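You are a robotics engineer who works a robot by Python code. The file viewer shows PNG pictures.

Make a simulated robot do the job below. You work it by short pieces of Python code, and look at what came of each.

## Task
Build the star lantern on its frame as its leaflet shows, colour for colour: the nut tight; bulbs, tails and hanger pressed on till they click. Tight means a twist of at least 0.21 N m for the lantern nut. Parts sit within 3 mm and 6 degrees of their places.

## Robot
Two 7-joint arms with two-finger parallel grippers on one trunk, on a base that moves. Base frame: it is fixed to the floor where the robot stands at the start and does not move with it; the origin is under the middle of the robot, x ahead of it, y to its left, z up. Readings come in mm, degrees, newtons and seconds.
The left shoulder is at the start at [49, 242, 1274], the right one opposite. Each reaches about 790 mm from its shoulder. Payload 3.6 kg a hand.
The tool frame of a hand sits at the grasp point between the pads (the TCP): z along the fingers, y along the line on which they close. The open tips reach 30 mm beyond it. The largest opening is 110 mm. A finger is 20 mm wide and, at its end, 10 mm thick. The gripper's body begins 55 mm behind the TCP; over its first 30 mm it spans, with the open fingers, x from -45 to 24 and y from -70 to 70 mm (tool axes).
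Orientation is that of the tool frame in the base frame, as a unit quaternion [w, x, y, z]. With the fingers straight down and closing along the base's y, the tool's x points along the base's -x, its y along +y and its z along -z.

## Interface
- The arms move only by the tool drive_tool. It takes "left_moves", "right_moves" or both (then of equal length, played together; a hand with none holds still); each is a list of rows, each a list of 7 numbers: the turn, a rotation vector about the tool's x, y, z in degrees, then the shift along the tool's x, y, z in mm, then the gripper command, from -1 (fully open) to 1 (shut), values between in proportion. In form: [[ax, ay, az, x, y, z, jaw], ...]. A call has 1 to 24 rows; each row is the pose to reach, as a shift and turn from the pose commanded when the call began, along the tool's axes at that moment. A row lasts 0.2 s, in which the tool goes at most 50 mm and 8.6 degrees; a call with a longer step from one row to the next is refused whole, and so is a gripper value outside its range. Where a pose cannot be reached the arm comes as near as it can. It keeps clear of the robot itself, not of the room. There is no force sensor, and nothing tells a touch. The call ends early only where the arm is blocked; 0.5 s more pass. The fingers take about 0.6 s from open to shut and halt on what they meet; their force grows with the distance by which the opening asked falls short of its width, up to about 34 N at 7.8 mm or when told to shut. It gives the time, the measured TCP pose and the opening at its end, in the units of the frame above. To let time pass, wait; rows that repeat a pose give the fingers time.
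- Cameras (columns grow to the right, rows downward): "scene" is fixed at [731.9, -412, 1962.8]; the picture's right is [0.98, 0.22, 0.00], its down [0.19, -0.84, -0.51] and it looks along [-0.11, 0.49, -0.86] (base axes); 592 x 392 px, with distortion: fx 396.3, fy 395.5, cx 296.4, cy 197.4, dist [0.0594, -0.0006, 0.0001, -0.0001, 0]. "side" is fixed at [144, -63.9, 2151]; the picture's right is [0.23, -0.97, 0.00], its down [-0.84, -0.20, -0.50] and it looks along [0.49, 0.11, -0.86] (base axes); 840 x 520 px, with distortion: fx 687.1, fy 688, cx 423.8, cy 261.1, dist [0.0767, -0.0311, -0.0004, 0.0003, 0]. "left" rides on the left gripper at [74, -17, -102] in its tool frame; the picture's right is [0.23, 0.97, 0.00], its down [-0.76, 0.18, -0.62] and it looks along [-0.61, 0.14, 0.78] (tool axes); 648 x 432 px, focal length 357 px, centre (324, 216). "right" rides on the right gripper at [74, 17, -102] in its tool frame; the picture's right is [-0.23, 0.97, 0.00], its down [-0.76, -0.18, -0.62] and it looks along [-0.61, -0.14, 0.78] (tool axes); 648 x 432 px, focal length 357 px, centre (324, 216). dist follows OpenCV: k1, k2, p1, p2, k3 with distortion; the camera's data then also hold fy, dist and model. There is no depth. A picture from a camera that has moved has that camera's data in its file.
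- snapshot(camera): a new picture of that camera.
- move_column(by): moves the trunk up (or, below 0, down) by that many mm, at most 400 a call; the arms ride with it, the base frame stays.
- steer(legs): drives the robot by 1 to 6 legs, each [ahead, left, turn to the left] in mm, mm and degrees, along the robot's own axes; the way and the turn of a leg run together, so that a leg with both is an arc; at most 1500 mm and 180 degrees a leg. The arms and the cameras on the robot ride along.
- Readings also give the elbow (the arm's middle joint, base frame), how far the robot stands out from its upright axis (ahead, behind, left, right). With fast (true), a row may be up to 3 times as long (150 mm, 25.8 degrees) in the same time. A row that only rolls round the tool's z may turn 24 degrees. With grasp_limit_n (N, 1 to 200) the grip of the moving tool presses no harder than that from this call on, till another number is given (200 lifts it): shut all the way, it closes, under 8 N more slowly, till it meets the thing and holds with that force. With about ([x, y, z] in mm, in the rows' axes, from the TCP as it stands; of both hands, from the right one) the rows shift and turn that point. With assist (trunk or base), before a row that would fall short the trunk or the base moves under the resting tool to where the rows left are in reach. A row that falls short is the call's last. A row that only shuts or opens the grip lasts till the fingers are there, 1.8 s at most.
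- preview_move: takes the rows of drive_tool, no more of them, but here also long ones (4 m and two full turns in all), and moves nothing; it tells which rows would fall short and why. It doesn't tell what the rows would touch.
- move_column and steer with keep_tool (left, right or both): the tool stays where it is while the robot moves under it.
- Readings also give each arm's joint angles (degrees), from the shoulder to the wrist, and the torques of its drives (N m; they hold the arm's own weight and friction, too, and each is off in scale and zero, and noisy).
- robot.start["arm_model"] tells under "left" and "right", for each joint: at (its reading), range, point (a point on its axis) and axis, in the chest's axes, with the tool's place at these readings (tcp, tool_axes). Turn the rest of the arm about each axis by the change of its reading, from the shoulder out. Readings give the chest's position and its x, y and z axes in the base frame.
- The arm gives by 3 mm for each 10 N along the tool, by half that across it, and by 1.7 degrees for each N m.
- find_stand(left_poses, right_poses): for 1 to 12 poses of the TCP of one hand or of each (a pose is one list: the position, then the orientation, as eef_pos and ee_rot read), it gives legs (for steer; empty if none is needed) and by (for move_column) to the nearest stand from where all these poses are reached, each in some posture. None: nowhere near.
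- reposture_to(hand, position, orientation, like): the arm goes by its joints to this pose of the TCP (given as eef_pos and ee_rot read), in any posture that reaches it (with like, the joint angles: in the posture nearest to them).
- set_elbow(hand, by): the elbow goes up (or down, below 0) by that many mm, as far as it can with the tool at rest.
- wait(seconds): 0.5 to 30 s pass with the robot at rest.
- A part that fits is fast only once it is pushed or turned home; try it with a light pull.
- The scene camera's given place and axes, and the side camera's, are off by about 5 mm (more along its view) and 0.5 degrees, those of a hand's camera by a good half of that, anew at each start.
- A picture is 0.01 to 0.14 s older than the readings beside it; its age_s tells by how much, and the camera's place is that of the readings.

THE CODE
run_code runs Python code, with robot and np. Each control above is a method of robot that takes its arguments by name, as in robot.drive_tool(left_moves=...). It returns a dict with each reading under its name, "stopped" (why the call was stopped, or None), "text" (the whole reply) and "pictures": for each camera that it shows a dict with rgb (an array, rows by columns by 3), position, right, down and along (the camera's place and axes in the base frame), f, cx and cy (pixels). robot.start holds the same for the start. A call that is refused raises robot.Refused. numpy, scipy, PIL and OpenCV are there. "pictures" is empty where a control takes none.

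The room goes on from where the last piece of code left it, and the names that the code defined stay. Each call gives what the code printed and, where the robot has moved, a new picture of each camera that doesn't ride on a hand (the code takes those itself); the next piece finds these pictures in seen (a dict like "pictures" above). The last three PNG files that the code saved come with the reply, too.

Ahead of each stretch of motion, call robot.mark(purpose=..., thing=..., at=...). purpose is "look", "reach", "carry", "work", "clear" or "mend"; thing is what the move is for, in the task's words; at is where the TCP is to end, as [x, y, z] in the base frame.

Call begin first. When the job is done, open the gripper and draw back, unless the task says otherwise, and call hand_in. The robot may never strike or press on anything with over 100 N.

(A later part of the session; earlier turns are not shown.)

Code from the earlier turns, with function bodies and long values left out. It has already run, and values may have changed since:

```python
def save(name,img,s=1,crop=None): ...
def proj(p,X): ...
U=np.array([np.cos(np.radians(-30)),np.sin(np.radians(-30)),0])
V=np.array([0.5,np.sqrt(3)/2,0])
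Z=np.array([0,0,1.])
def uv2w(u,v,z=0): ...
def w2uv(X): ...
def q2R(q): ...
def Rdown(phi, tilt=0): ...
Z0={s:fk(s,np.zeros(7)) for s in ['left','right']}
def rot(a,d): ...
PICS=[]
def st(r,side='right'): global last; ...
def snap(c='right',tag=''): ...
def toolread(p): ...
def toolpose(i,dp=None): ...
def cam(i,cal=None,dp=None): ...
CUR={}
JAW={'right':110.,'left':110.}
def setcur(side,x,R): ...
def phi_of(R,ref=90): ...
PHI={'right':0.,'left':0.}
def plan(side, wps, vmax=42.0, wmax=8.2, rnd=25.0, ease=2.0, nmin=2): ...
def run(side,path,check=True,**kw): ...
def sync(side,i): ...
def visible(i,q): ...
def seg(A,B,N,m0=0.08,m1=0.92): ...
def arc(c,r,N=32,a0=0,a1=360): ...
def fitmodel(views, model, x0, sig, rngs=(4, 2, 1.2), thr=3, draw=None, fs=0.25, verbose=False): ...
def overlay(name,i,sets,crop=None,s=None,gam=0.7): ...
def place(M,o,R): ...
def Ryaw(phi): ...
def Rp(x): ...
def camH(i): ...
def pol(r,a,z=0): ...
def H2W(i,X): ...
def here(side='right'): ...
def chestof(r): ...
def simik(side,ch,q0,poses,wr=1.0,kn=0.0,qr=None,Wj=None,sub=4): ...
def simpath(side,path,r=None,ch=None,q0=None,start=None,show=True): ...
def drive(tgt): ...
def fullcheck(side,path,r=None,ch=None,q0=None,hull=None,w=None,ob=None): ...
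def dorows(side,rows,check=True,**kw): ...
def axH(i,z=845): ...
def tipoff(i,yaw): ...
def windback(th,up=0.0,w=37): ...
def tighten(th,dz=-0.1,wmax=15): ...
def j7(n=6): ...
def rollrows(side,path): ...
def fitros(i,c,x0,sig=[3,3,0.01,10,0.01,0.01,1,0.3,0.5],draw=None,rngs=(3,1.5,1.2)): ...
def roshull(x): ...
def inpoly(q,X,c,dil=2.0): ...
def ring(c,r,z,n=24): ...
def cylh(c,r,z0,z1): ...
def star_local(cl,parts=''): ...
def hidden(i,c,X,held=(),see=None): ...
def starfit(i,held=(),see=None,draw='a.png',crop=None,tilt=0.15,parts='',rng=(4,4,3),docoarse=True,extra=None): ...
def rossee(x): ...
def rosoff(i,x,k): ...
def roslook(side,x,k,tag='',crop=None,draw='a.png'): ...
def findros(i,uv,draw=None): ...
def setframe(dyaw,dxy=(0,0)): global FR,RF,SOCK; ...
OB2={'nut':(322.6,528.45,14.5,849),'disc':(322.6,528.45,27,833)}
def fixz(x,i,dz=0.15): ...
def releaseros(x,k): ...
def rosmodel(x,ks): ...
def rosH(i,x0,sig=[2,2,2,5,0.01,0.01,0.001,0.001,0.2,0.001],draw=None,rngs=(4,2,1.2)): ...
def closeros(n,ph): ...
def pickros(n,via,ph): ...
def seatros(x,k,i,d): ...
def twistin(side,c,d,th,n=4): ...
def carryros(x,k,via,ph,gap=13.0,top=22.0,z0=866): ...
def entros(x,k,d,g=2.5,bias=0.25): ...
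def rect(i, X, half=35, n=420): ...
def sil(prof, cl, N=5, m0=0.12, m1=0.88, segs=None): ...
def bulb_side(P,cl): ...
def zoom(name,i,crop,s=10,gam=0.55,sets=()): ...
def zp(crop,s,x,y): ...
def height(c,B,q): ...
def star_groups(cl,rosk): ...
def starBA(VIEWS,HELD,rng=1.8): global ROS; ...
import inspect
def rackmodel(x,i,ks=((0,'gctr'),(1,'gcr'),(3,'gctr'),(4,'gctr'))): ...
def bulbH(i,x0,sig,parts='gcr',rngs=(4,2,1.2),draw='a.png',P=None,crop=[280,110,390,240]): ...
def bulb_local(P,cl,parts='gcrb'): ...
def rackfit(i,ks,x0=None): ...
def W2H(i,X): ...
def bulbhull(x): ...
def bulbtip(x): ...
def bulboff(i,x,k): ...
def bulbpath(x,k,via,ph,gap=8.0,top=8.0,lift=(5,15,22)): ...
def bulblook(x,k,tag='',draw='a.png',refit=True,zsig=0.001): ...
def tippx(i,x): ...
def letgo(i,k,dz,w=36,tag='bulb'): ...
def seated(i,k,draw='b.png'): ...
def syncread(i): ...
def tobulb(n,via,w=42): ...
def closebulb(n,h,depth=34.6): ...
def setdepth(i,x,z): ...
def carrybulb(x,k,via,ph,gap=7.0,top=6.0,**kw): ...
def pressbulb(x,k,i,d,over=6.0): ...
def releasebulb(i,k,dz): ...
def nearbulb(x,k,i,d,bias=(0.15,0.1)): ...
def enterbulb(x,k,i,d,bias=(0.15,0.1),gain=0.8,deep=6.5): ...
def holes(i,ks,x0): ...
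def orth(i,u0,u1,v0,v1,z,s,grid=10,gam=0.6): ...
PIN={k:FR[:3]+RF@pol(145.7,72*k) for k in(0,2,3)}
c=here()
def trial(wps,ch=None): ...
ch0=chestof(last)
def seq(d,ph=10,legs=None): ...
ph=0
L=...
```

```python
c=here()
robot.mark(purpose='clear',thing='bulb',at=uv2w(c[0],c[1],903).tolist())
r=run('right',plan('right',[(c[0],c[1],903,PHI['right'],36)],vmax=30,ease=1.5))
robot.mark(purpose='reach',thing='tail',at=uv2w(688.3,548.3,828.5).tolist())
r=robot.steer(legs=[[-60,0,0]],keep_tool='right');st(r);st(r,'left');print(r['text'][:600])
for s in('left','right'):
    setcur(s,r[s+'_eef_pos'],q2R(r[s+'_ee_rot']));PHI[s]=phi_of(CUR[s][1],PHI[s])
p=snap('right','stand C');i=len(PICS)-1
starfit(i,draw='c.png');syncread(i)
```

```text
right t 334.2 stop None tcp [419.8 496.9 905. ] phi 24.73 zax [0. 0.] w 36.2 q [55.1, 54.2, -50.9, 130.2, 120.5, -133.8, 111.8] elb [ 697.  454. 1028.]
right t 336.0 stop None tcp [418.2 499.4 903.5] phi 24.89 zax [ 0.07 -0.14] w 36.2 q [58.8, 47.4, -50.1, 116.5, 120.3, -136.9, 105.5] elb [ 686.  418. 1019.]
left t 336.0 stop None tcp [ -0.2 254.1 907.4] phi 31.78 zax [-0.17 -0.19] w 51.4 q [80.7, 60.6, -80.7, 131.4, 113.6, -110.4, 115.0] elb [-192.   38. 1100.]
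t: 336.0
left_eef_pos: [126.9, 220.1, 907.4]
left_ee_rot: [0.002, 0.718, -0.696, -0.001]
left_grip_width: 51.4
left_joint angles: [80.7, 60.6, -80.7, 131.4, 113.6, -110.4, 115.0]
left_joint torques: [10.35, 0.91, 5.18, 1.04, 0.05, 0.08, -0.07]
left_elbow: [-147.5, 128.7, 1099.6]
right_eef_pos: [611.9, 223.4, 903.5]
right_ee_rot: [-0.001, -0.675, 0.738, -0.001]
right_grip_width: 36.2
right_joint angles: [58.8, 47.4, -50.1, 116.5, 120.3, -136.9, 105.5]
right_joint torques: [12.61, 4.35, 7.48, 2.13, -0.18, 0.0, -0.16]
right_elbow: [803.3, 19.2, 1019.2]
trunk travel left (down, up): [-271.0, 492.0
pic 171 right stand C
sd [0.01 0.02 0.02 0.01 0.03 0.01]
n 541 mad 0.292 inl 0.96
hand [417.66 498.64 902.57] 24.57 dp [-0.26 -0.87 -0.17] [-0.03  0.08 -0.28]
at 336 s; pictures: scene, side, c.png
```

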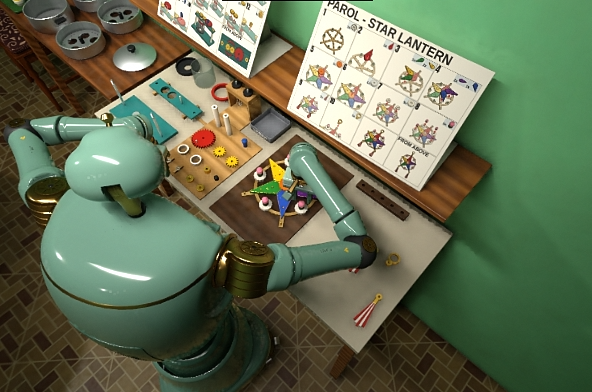

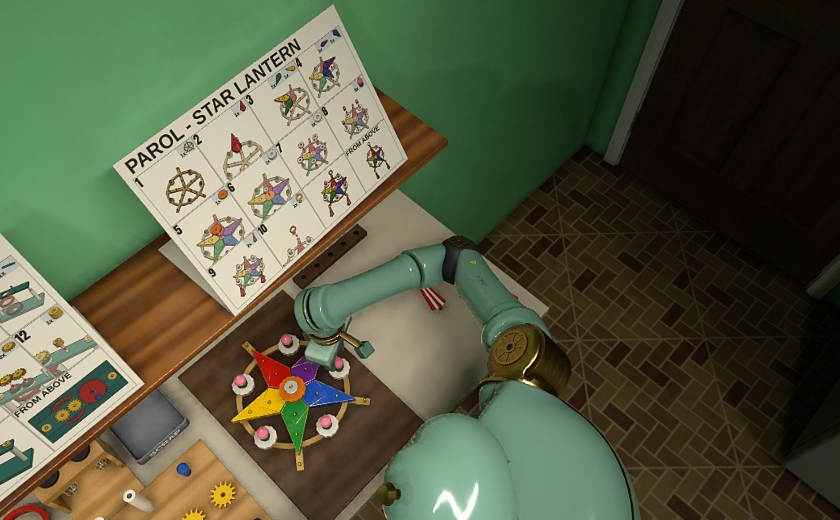

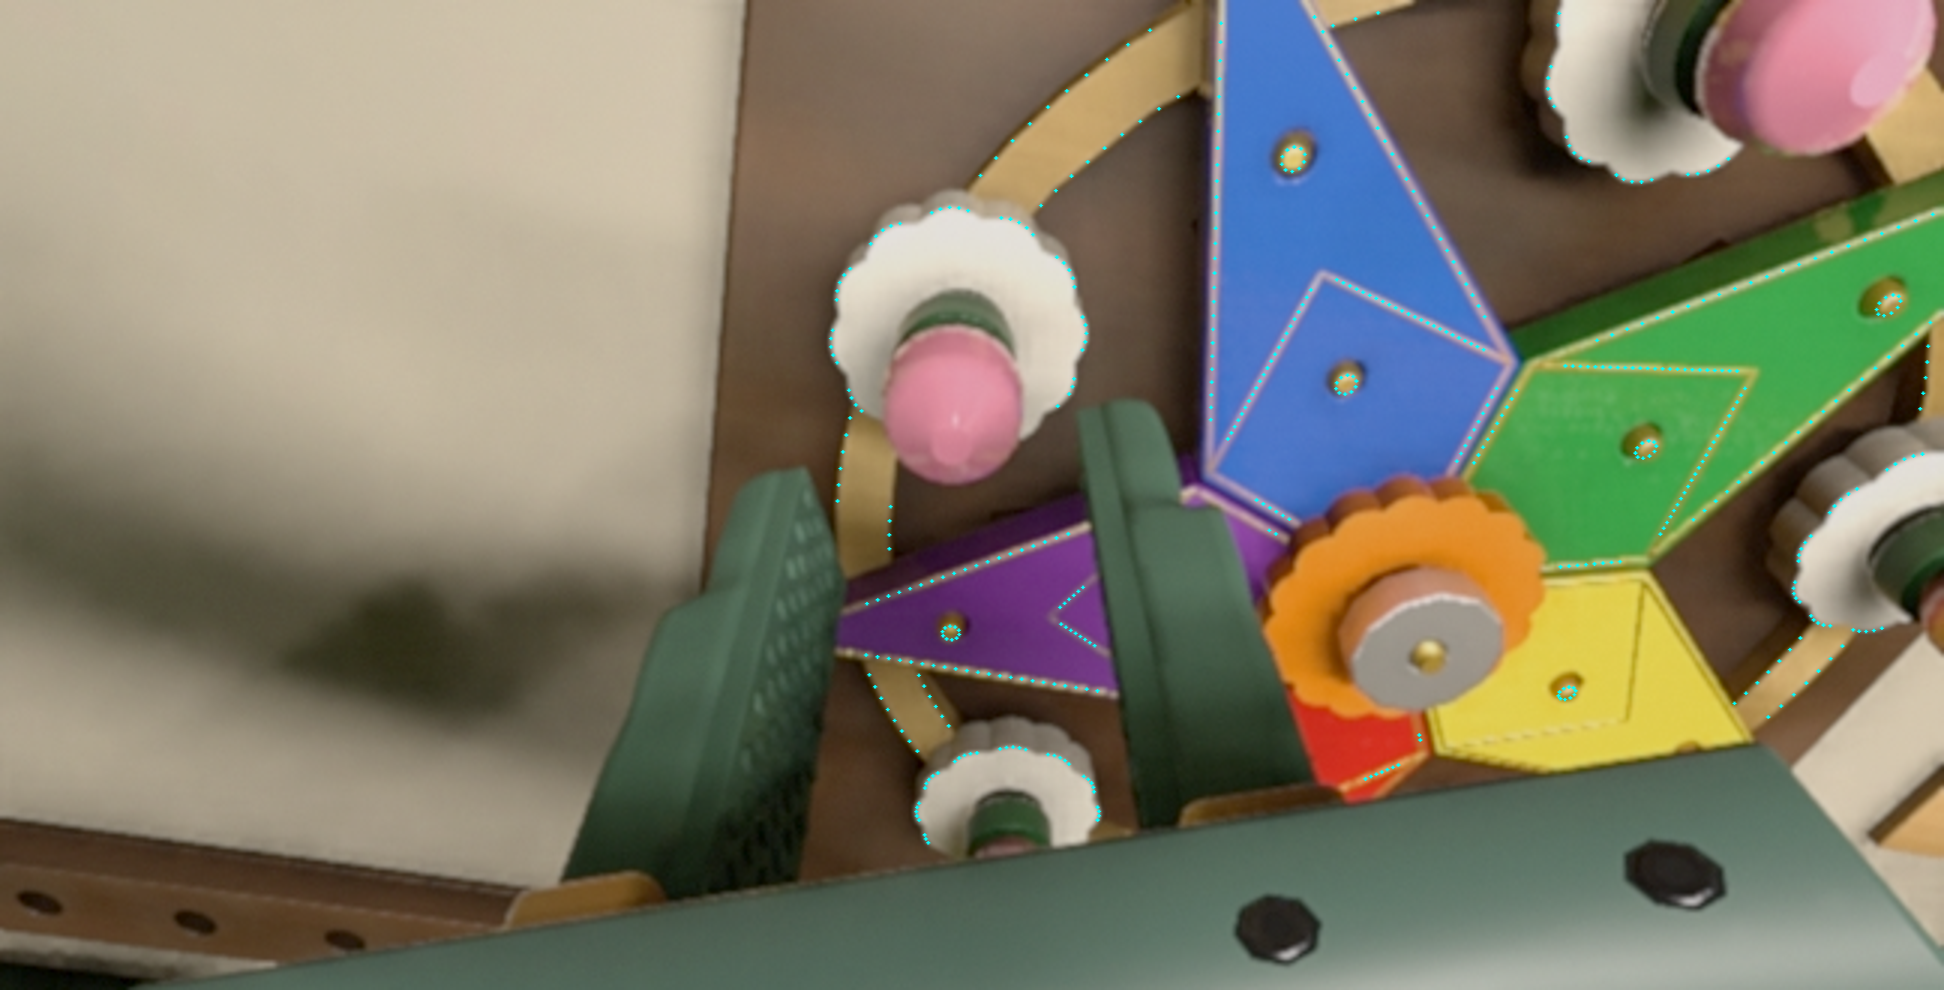

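```python
OB2['hanger']=(748,565,18,807)
c=here()
path=plan('right',[(500,505,898,15,36),(670,540,856,-8,36),(688,547.6,846,-9.5,36),(688,547.6,833.5,-9.5,36)],rnd=20,vmax=40,ease=2.5)
o,cl,mg=fullcheck('right',path,ob=OB2);assert cl>5 and mg>5
robot.mark(purpose='reach',thing='tail',at=uv2w(688,547.6,828.5).tolist())
r=run('right',path);p=snap('right','at t1');i=len(PICS)-1
save('c.png',p['rgb'],s=2);save('a.png',orth(i,660,770,480,595,806.5,9,10))
```

```text
shelf clearance wrist/forearm/elbow [ 18.  43. 125.] joint margins [80. 61. 98. 24. 44. 28. 66.] elbow z min 1019 end [ 14.  84. -23. 102. 105. -87.  72.] [ 833.  312. 1114.]
rows 10 [('sock3', 8.9, 'hand', 2), ('hanger', 15.1, 'hand', 9), ('pin3_89', 54.7, 'hand', 0), ('pin3_49', 58.7, 'hand', 0), ('disc', 62.3, 'hand', 0), ('pin4_89', 63.0, 'hand', 0)]
right t 338.4 stop None tcp [690.1 549.5 835.3] phi -9.18 zax [0. 0.] w 36.2 q [15.7, 84.3, -24.6, 101.4, 105.5, -86.4, 71.3] elb [ 832.  314. 1118.]
pic 172 right at t1
at 338 s; pictures: scene, side, c.png, a.png
```

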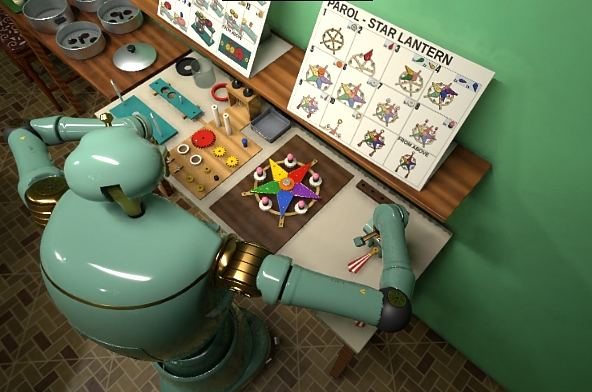

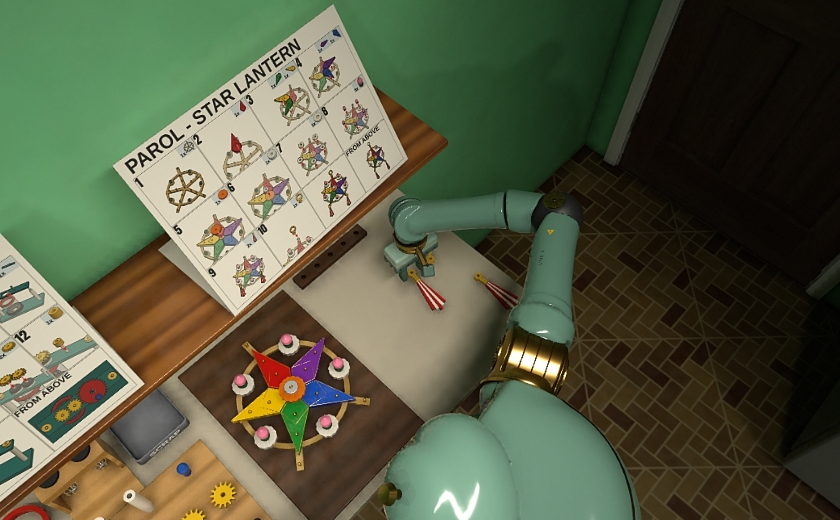

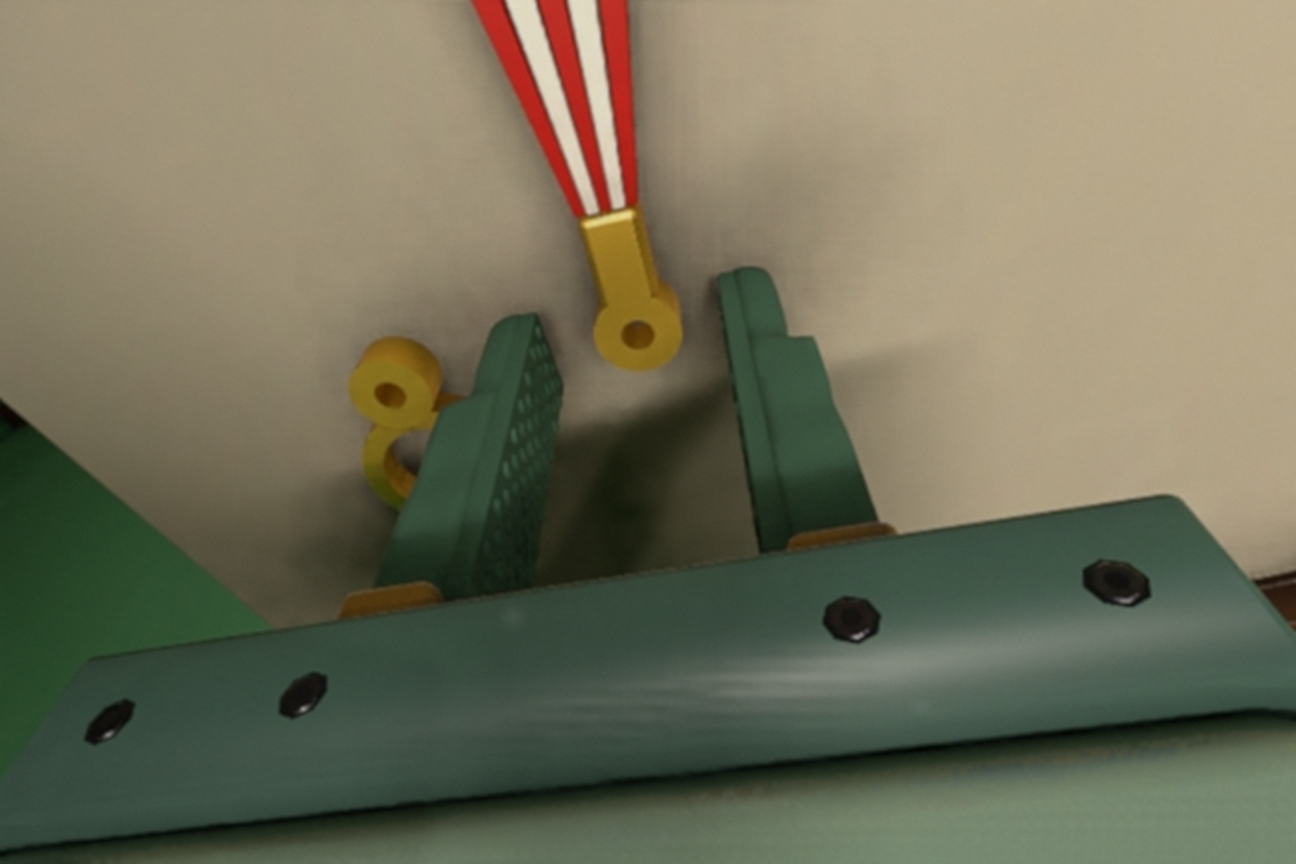

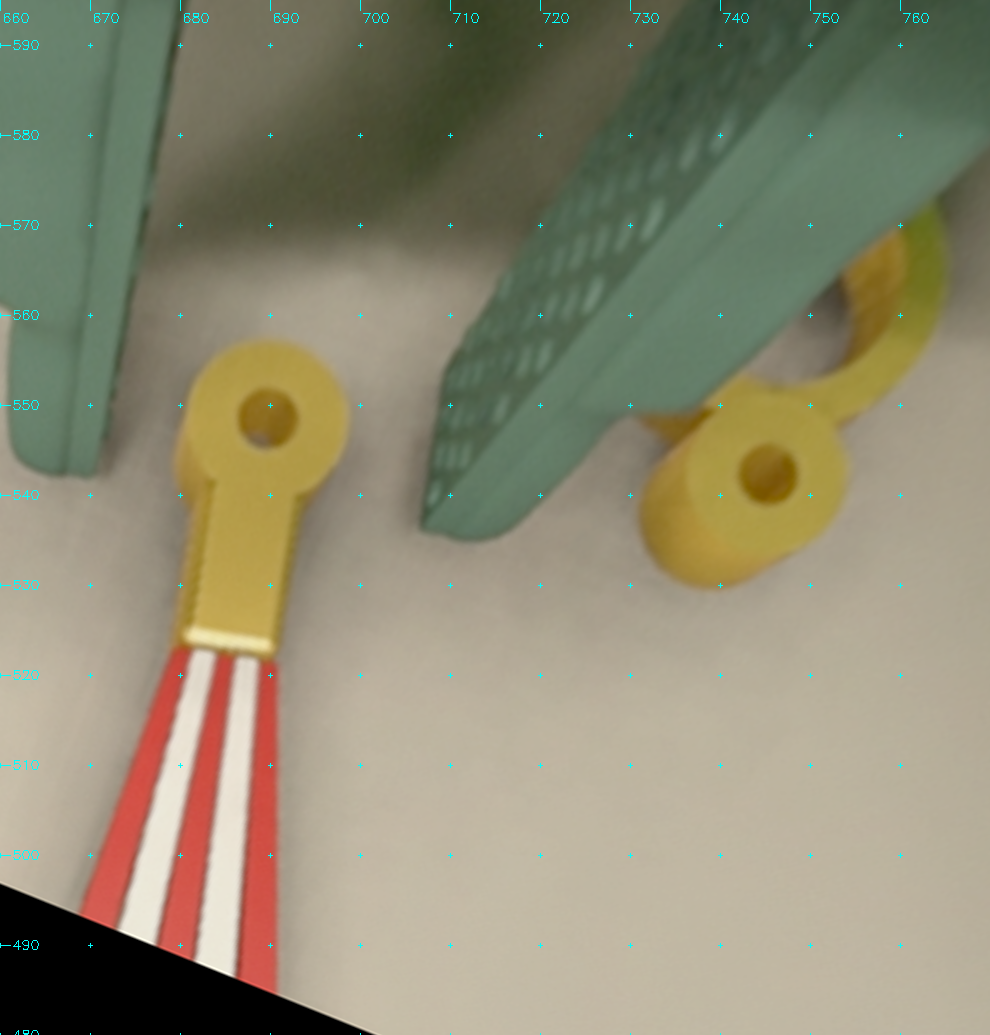

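```python
zoom('b.png',172,[280,95,360,195],s=11)
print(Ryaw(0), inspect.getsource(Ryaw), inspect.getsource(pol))
def tail_local(P,cl,parts='hefb',ymin=-62):
    re,rh,T,w0,w1,a0_,a1_,b0,b1=P[:9];a0=np.degrees(np.arctan2(cl[1],cl[0]));M=[]
    if 'h' in parts: M.append((*arc([0,0,0],rh,20),'edge',None))
    if 'e' in parts: M.append((*arc([0,0,0],re,24,-15,170),'edge',None))
    if 'b' in parts:
        M.append((*arc([0,0,-T],re,6,180,222),'edge',None));M+=[(*seg([-re*np.cos(np.radians(12)),re*np.sin(np.radians(12)),0],[-re*np.cos(np.radians(12)),re*np.sin(np.radians(12)),-T],4),'edge',None)]
        M.append((*arc([0,0,-T],rh,3,a0+180-22,a0+180+22),'edge',None))
    if 'f' in parts:
        L=lambda p0,p1,s:seg([s*p0,-29,0],[s*(p0+(p1-p0)*(-29-ymin)/71),ymin,0],12,0,1)
        for s in(-1,1):
            M+=[(*L(a0_,a1_,s),'edge',None),(*L(b0,b1,s),'edge',None)]
        M+=[(*L(w0,w1,1),'edge',None),(*L(w0,w1,-1),'edge',None)]
    return M
TP0=[8.8,3.25,10,5.9,18,1.3,3.8,3.7,11.5]
def tailmod(c,parts='hefb'):
    def mod(x,i):
        R=Rp(x);return place(tail_local(x[6:],R.T@(c['position']-x[:3]),parts),x[:3],R)
    return mod
c=cam(172);x0=np.r_[uv2w(689.8,548.6,806.5),-9.5,0,0,TP0]
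x,sd=fitmodel([(172,c)],tailmod(c),x0,[2,2,0.001,3,0.001,0.001,.5,.3,1,1,3,1,2,1,2],rngs=(3,2,1.2),thr=1.5,verbose=True)
print(w2uv(x[:3]).round(2),x[3:].round(2),sd.round(2))
q=proj(c,np.vstack([m[0] for m in tailmod(c)(x,172)]));overlay('a.png',172,[(q,(0,255,255))],crop=[230,0,360,195],s=6)
```

```text
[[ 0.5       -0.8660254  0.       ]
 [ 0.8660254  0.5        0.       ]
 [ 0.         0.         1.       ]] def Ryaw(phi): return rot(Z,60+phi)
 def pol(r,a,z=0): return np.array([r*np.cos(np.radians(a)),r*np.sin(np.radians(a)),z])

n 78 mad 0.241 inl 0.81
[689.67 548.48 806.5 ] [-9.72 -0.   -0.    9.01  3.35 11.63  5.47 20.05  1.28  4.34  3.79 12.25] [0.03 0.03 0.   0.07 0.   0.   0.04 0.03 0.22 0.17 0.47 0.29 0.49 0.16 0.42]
at 338 s; pictures: b.png, a.png
```

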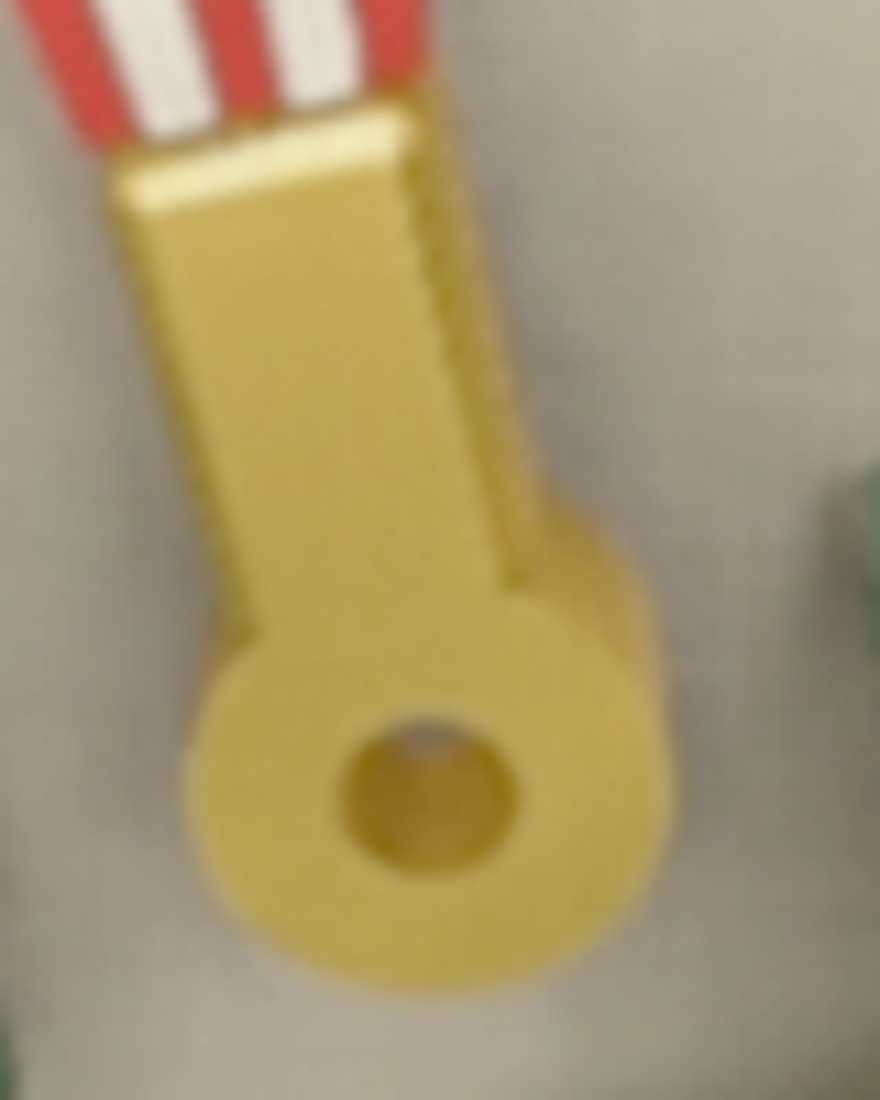

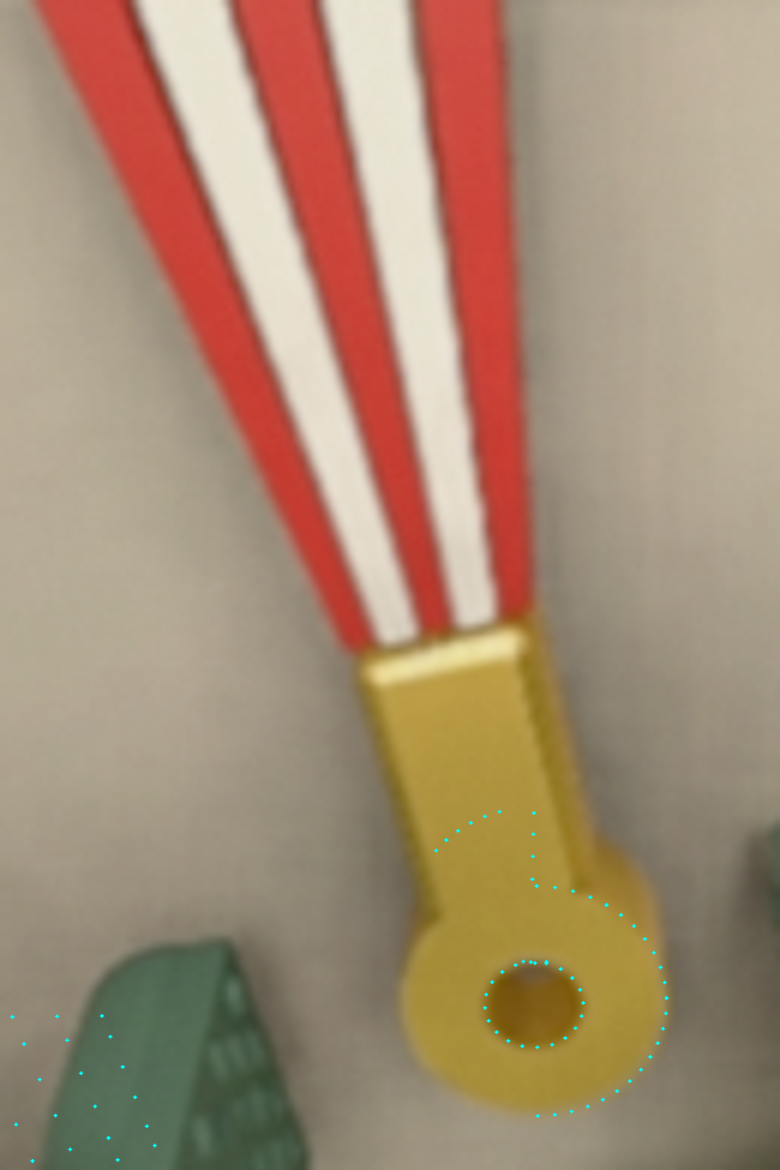

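```python
Q=np.array([[0,1,0],[-1,0,0],[0,0,1.]])
def Rq(x): return Rp(x)@Q
def tail_local(P,cl,parts='hefb',ymin=-62):
    re,rh,T,w0,w1,a0_,a1_,b0,b1=P[:9];a0=np.degrees(np.arctan2(cl[1],cl[0]));M=[]
    if 'h' in parts: M.append((*arc([0,0,0],rh,20,a0+25,a0+335),'edge',None))
    if 'e' in parts: M.append((*arc([0,0,0],re,24,-10,162),'edge',None))
    if 'b' in parts:
        M.append((*arc([0,0,-T],re,6,172,222),'edge',None))
        M.append((*arc([0,0,-T],rh,3,a0+180-22,a0+180+22),'edge',None))
    if 'f' in parts:
        L=lambda p0,p1,s:seg([s*p0,-29,0],[s*(p0+(p1-p0)*(-29-ymin)/71),ymin,0],12,0,1)
        for s in(-1,1):
            M+=[(*L(a0_,a1_,s),'edge',None),(*L(b0,b1,s),'edge',None)]
        M+=[(*L(w0,w1,1),'edge',None),(*L(w0,w1,-1),'edge',None)]
    return M
def tailmod(c,parts='hefb',P=None):
    def mod(x,i):
        R=Rq(x);return place(tail_local(x[6:] if P is None else P,R.T@(c['position']-x[:3]),parts),x[:3],R)
    return mod
c=cam(172);x0=np.r_[uv2w(689.8,548.6,806.5),-9.5,0,0,TP0]
x,sd=fitmodel([(172,c)],tailmod(c),x0,[2,2,0.001,3,0.001,0.001,.5,.3,1,1,3,1,2,1,2],rngs=(3,2,1.2),thr=1.5,verbose=True)
print(w2uv(x[:3]).round(2),x[3:].round(2),sd.round(2),w2uv(toolpose(172)[0]))
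q=proj(c,np.vstack([m[0] for m in tailmod(c)(x,172)]));overlay('a.png',172,[(q,(0,255,255))],crop=[230,0,360,195],s=6)
```

```text
n 115 mad 0.169 inl 0.97
[689.69 548.52 806.5 ] [-9.9  -0.   -0.    8.83  3.35 11.47  6.27 18.45  1.28  3.99  3.79 10.49] [0.02 0.02 0.   0.03 0.   0.   0.03 0.02 0.12 0.04 0.12 0.03 0.09 0.03 0.11] [690.3524944  549.26915917 834.5971276 ]
at 338 s; pictures: a.png
```

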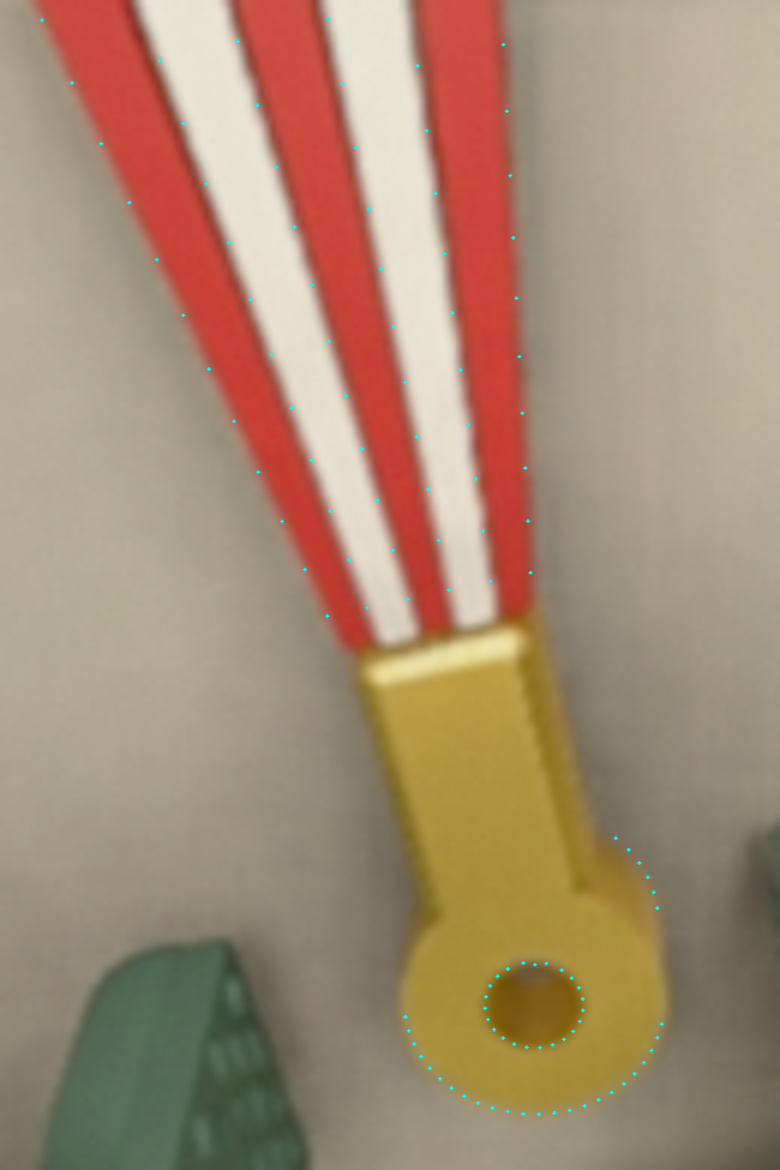

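```python
TP=x[6:].copy();TP[2]=9.8
def closeflat(i,X,yaw,tips=1.9,lim=32):
    xx,R=toolpose(i);R0=CUR['right'][1];dw=X-xx;dw[2]=796.6+30+tips-xx[2]
    dw-=0.3*(rot(Z,yaw)@U);d=R0.T@dw;dphi=yaw-phi_of(R)
    print('shift',w2uv(dw).round(2),'turn',round(dphi,2));w=JAW['right']
    rows=[[0,0,-dphi*f,*(d*f),1-ww/55] for f,ww in((0.5,w-3),(1,w-7))]+[[0,0,-dphi,*d,1.0]]*2
    return dorows('right',rows,grasp_limit_n=lim)
r=closeflat(172,x[:3].copy(),x[3])
p=snap('right','grip t1');i=len(PICS)-1
def tailH(i,x0,sig=[2,2,2,3,0.001,0.001],parts='hef',rngs=(4,2,1.2),draw='a.png'):
    c=camH(i);mod=tailmod(c,parts,TP)
    x,sd=fitmodel([(i,c)],mod,np.array(x0,float),sig,rngs=rngs,verbose=True,thr=1.5)
    q=proj(c,np.vstack([m[0] for m in mod(x,i)]));ok=visible(i,q)
    if draw: overlay(draw,i,[(q[ok],(0,255,255)),(q[~ok],(255,0,255))],crop=[230,0,400,220],s=5)
    print('tail in hand',w2uv(x[:3]).round(2),x[3:].round(2),'sd',sd.round(2));return x
z=806.5-toolpose(i)[0][2];print('z by readings',z)
XT=tailH(i,np.r_[uv2w(0.3,0,z),0,0,0],[2,2,0.001,3,0.001,0.001])
XT2=tailH(i,XT,rngs=(2,1.2),draw=None)
XT3=tailH(i,XT,[2,2,2,3,3,3],rngs=(2,1.2),draw=None)
```

```text
shift [-0.96 -0.7  -6.1 ] turn -0.74
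right t 339.8 stop None tcp [689.5 548.5 831. ] phi -9.95 zax [0.13 0.19] w 16.6 q [15.6, 83.6, -24.9, 101.4, 104.4, -86.2, 72.5] elb [ 831.  314. 1112.]
pic 173 right grip t1
z by readings -23.428967451662515
n 95 mad 0.163 inl 0.96
tail in hand [  0.39   0.04 -23.43] [0.02 0.   0.  ] sd [0.02 0.02 0.   0.03 0.   0.  ]
n 95 mad 0.161 inl 0.96
tail in hand [  0.19  -0.76 -22.18] [0.03 0.   0.  ] sd [0.2  0.21 0.44 0.03 0.   0.  ]
n 93 mad 0.171 inl 0.97
tail in hand [  0.11  -1.11 -21.58] [-0.05 -0.38  1.83] sd [0.23 0.23 0.51 0.06 0.26 0.71]
at 340 s; pictures: scene, side, a.png
```

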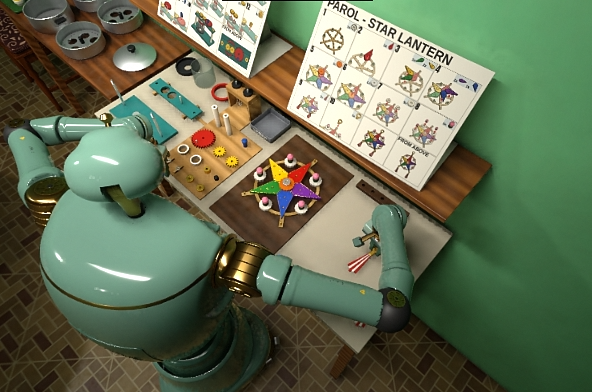

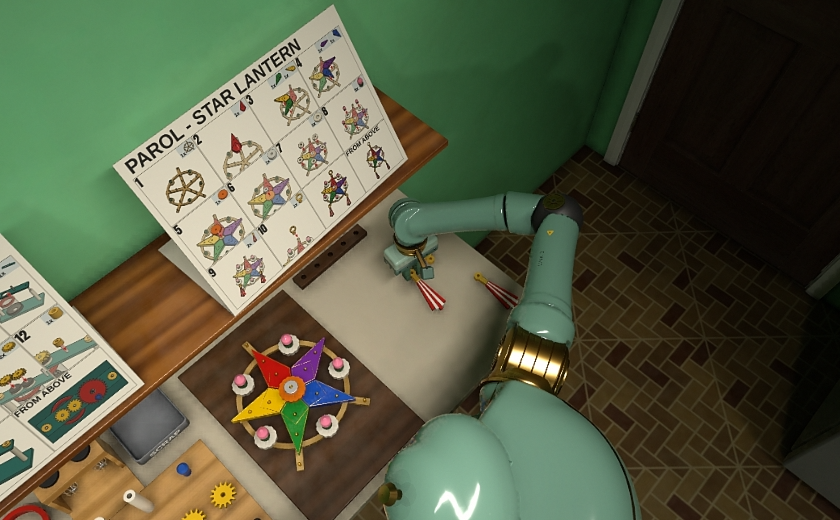

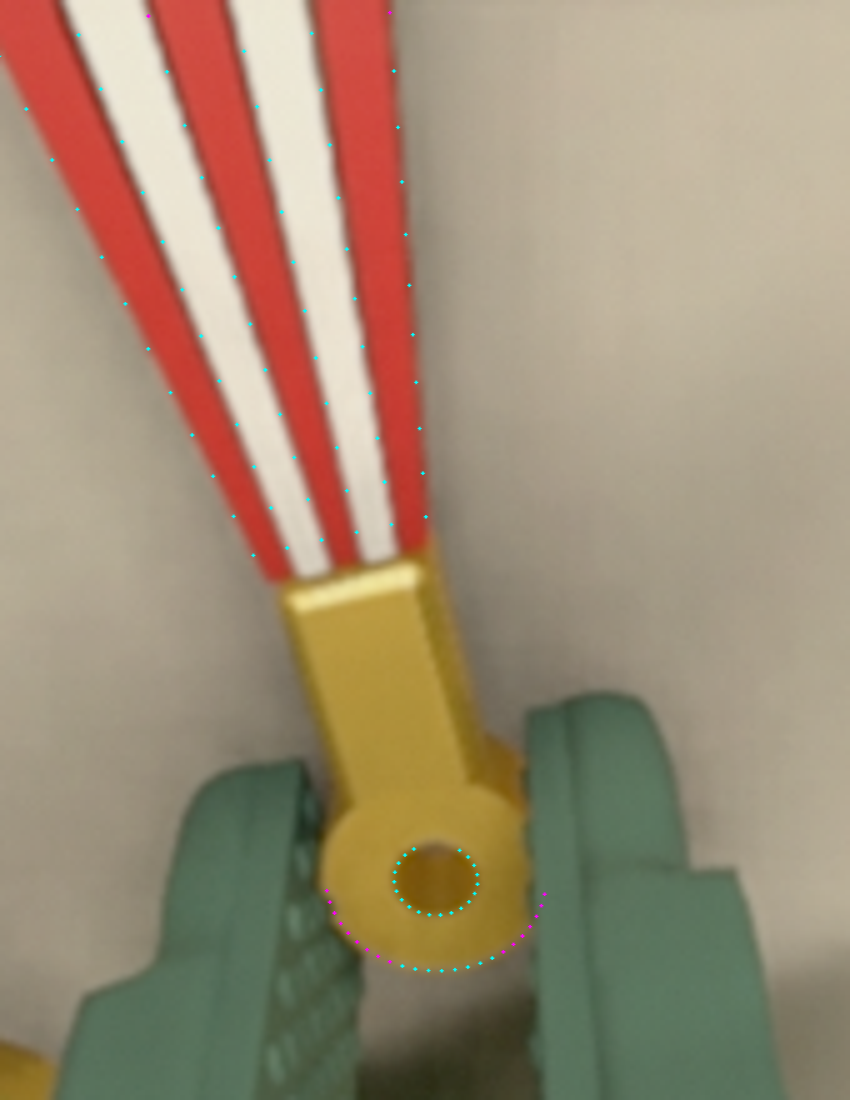

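```python
_tl=tail_local
def tail_local(P,cl,parts='hefb',ymin=-62):
    M=_tl(P,cl,parts,ymin)
    if 'n' in parts:
        for s in(-1,1): M.append((*seg([s*1.9,P[9],0],[s*3.1,P[9],0],3,0,1),'edge',None))
        M.append((*seg([-3.5,P[10],0],[3.5,P[10],0],8,0,1),'edge',None))
    return M
c=cam(172);x0=np.r_[uv2w(689.7,548.5,806.5),-9.9,0,0,TP,-27.2,-24.6]
x,sd=fitmodel([(172,c)],tailmod(c,'hefn'),x0,[2,2,0.001,3,0.001,0.001,.5,.3,0.001,1,3,1,2,1,2,1,1],rngs=(1.5,1.2),thr=1.5,verbose=True);print(x[3:].round(2));TP=x[6:].copy()
XT2=tailH(i,XT,parts='hefn',rngs=(2,1.2),draw='a.png')
def tailhull(x):
    P_=np.array([[*(8.9*np.array([np.cos(a),np.sin(a)]))] for a in np.linspace(0,np.pi,7)]+[[s*w,y] for s in(-1,1) for w,y in((8.9,-3),(6,-28),(12,-64),(18.5,-100),(3.5,-111))])
    return np.vstack([x[:3]+np.c_[P_,np.full(len(P_),z)]@Rq(x).T for z in(0,-10)])
def tailparts(x):
    R=Rq(x);box=lambda P_:np.vstack([x[:3]+np.c_[np.array(P_,float),np.full(len(P_),z)]@R.T for z in(0,-10)])
    return [box([[8.9*np.cos(a),8.9*np.sin(a)] for a in np.linspace(0,2*np.pi,16,endpoint=False)]),box([[-6,0],[6,0],[6,-28],[-6,-28]]),box([[-6,-27],[6,-27],[18.5,-100],[-18.5,-100]])]
sync('right',i);JAW['right']=0
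FYAW=-0.67
def flatpath(x,k,via,gap=6.0,top=3.0,z0=848,T=9.8):
    c=here();ph=FYAW-x[3];t=w2uv(PIN[k]+11.7*Z-rot(Z,ph)@(x[:3]-T*Z));t[2]+=gap
    return plan('right',[(c[0],c[1],z0,PHI['right'],0)]+[(*v,ph,0) if len(v)==3 else (*v,0) for v in via]+[(t[0],t[1],t[2]+top,ph,0),(*t,ph,0)],rnd=18,vmax=40,ease=2.5),t
for k in(0,2,3): OB2['tpin%d'%k]=(*w2uv(PIN[k])[:2],2.8,824.7)
path,t=flatpath(XT2,2,[(560,478,864,-5),(430,424,866),(362,389,866),(275,389,866)])
o,cl,mg=fullcheck('right',path,hull=tailhull(XT2),w=17,ob=OB2)
for a in path: print(w2uv(a[0]).round(1),round(a[3],1))
```

```text
n 120 mad 0.161 inl 0.98
[ -9.86  -0.     0.     8.9    3.35   9.8    6.28  18.42   1.29   3.98   3.8   10.46 -27.93 -24.2 ]
n 107 mad 0.152 inl 0.94
tail in hand [  0.34  -0.2  -23.09] [0.02 0.   0.  ] sd [0.05 0.04 0.11 0.03 0.   0.  ]
sync: actual-assumed [2.25 1.71 2.53] [ 0.15 -0.08  0.28]
shelf clearance wrist/forearm/elbow [ 40.  52. 143.] joint margins [82. 38. 80. 13. 51. 25. 16.] elbow z min 978 end [  63.   15.  -65.  103.  109. -139.  151.] [514. 419. 978.]
rows 16 [('tpin2', 7.9, 'hand', 15), ('tpin3', 8.2, 'hand', 9), ('sock2', 13.5, 'hand', 11), ('hanger', 21.0, 'hand', 0), ('pin3_89', 34.6, 'hand', 9), ('pin2_89', 36.0, 'hand', 15)]
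[689.3 548.6 837.5] -10.1
[675.  540.8 849.7] -9.7
[643.5 523.6 853.7] -8.4
[610.4 505.5 857.8] -7.0
[577.3 487.4 861.9] -5.7
[543.2 471.  864.3] -4.4
[508.2 456.5 864.8] -3.3
[473.1 441.9 865.3] -2.1
[438.1 427.3 865.9] -1.0
[404.  410.6 866. ] -0.7
[370.  393.7 866. ] -0.7
[332.6 389.  866. ] -0.7
[294.7 389.  866. ] -0.7
[260.1 397.6 866.2] -0.7
[240.3 408.9 866.2] -0.7
[235.3 411.8 863.6] -0.7
at 340 s; pictures: a.png
```

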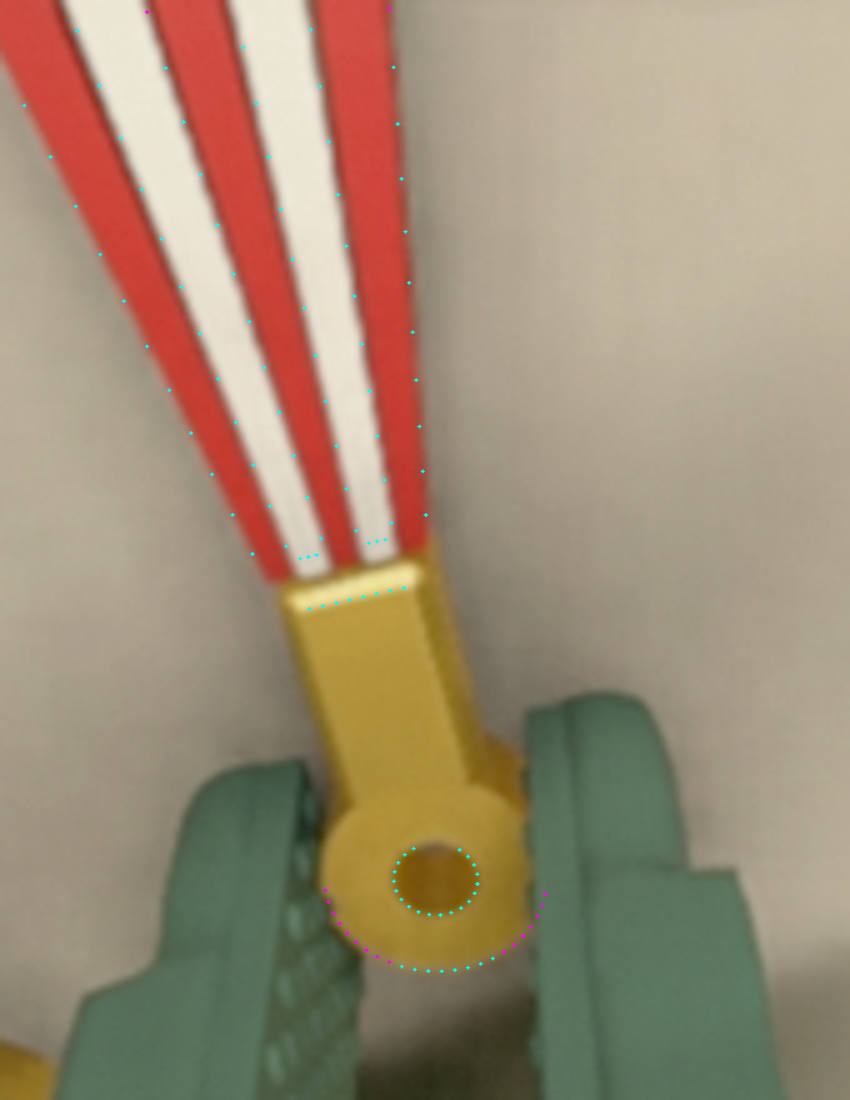

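```python
c=cam(172);x0=np.r_[uv2w(689.7,548.5,806.5),-9.9,0,0,TP[:9],-26.3,-24.2]
x,sd=fitmodel([(172,c)],tailmod(c,'hefn'),x0,[2,2,0.001,3,0.001,0.001,.5,.3,0.001,1,3,1,2,1,2,1,1],rngs=(1.5,1.2),thr=1.5,verbose=True);print(x[3:].round(2));TP=x[6:].copy()
XT=tailH(i,XT2,parts='hefn',rngs=(2,1.2),draw=None)
def pinoff(i,x,k,T=9.8): return w2uv(H2W(i,x[:3]-T*Rp(x)[:,2])[0]-PIN[k]-11.7*Z)
def taillook(x,k,tag,draw='a.png',sig=[0.3,0.3,0.001,3,3,0.001],crop=[230,40,420,230]):
    p=snap('right',tag);i=len(PICS)-1
    x2=tailH(i,x,sig,parts='hefn',rngs=(3,1.5,1.2),draw=None)
    starfit(i,tailparts(x2),None,crop=crop,draw=draw)
    d=pinoff(i,x2,k);xx,R=toolpose(i);Rw=R@Rdown(0).T@Rq(x2);e=Rw[:,1]
    print('offset',d.round(2),'yaw vs frame',round(np.degrees(np.arctan2(-e@U,e@V))-FYAW,2),'pitch (eye up)',round(np.degrees(np.arcsin(e[2])),2),'actual-cmd',w2uv(xx-CUR['right'][0]).round(2),last['right_joint torques']);return i,x2,d
path,t=flatpath(XT,2,[(560,478,864,-5),(430,424,867),(362,389,867),(275,389,867)])
robot.mark(purpose='carry',thing='tail',at=uv2w(t[0],t[1],846).tolist())
r=run('right',path)
i,x2,d=taillook(XT,2,'tail hover');save('c.png',PICS[i]['rgb'],s=2)
```

```text
n 121 mad 0.163 inl 0.99
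[ -9.87  -0.     0.     8.9    3.35   9.8    6.28  18.44   1.29   3.99   3.8   10.48 -26.59 -24.2 ]
n 109 mad 0.152 inl 0.97
tail in hand [  0.33  -0.24 -23.03] [0.01 0.   0.  ] sd [0.04 0.04 0.1  0.03 0.   0.  ]
right t 343.4 stop None tcp [233.9 412.6 863.3] phi -0.92 zax [-0.37 -0.18] w 16.6 q [64.9, 16.2, -67.6, 103.2, 108.7, -134.8, 149.1] elb [516. 424. 984.]
pic 174 right tail hover
n 85 mad 0.471 inl 0.78
tail in hand [  0.42  -0.55 -23.03] [ 0.78 -0.6   0.  ] sd [0.09 0.08 0.   0.15 0.62 0.  ]
sd [0.16 0.04 0.14 0.04 0.06 0.05]
n 192 mad 0.289 inl 0.92
hand [232.57 412.59 862.6 ] -1.09 dp [-0.66 -0.7  -0.24] [ 0.03 -0.1  -0.27]
offset [-2.73  0.28  5.07] yaw vs frame 0.37 pitch (eye up) -0.71 actual-cmd [-2.69  0.76 -0.93] [13.73, -1.56, 7.21, 3.07, -0.08, -0.03, -0.15]
at 343 s; pictures: scene, side, a.png, c.png
```

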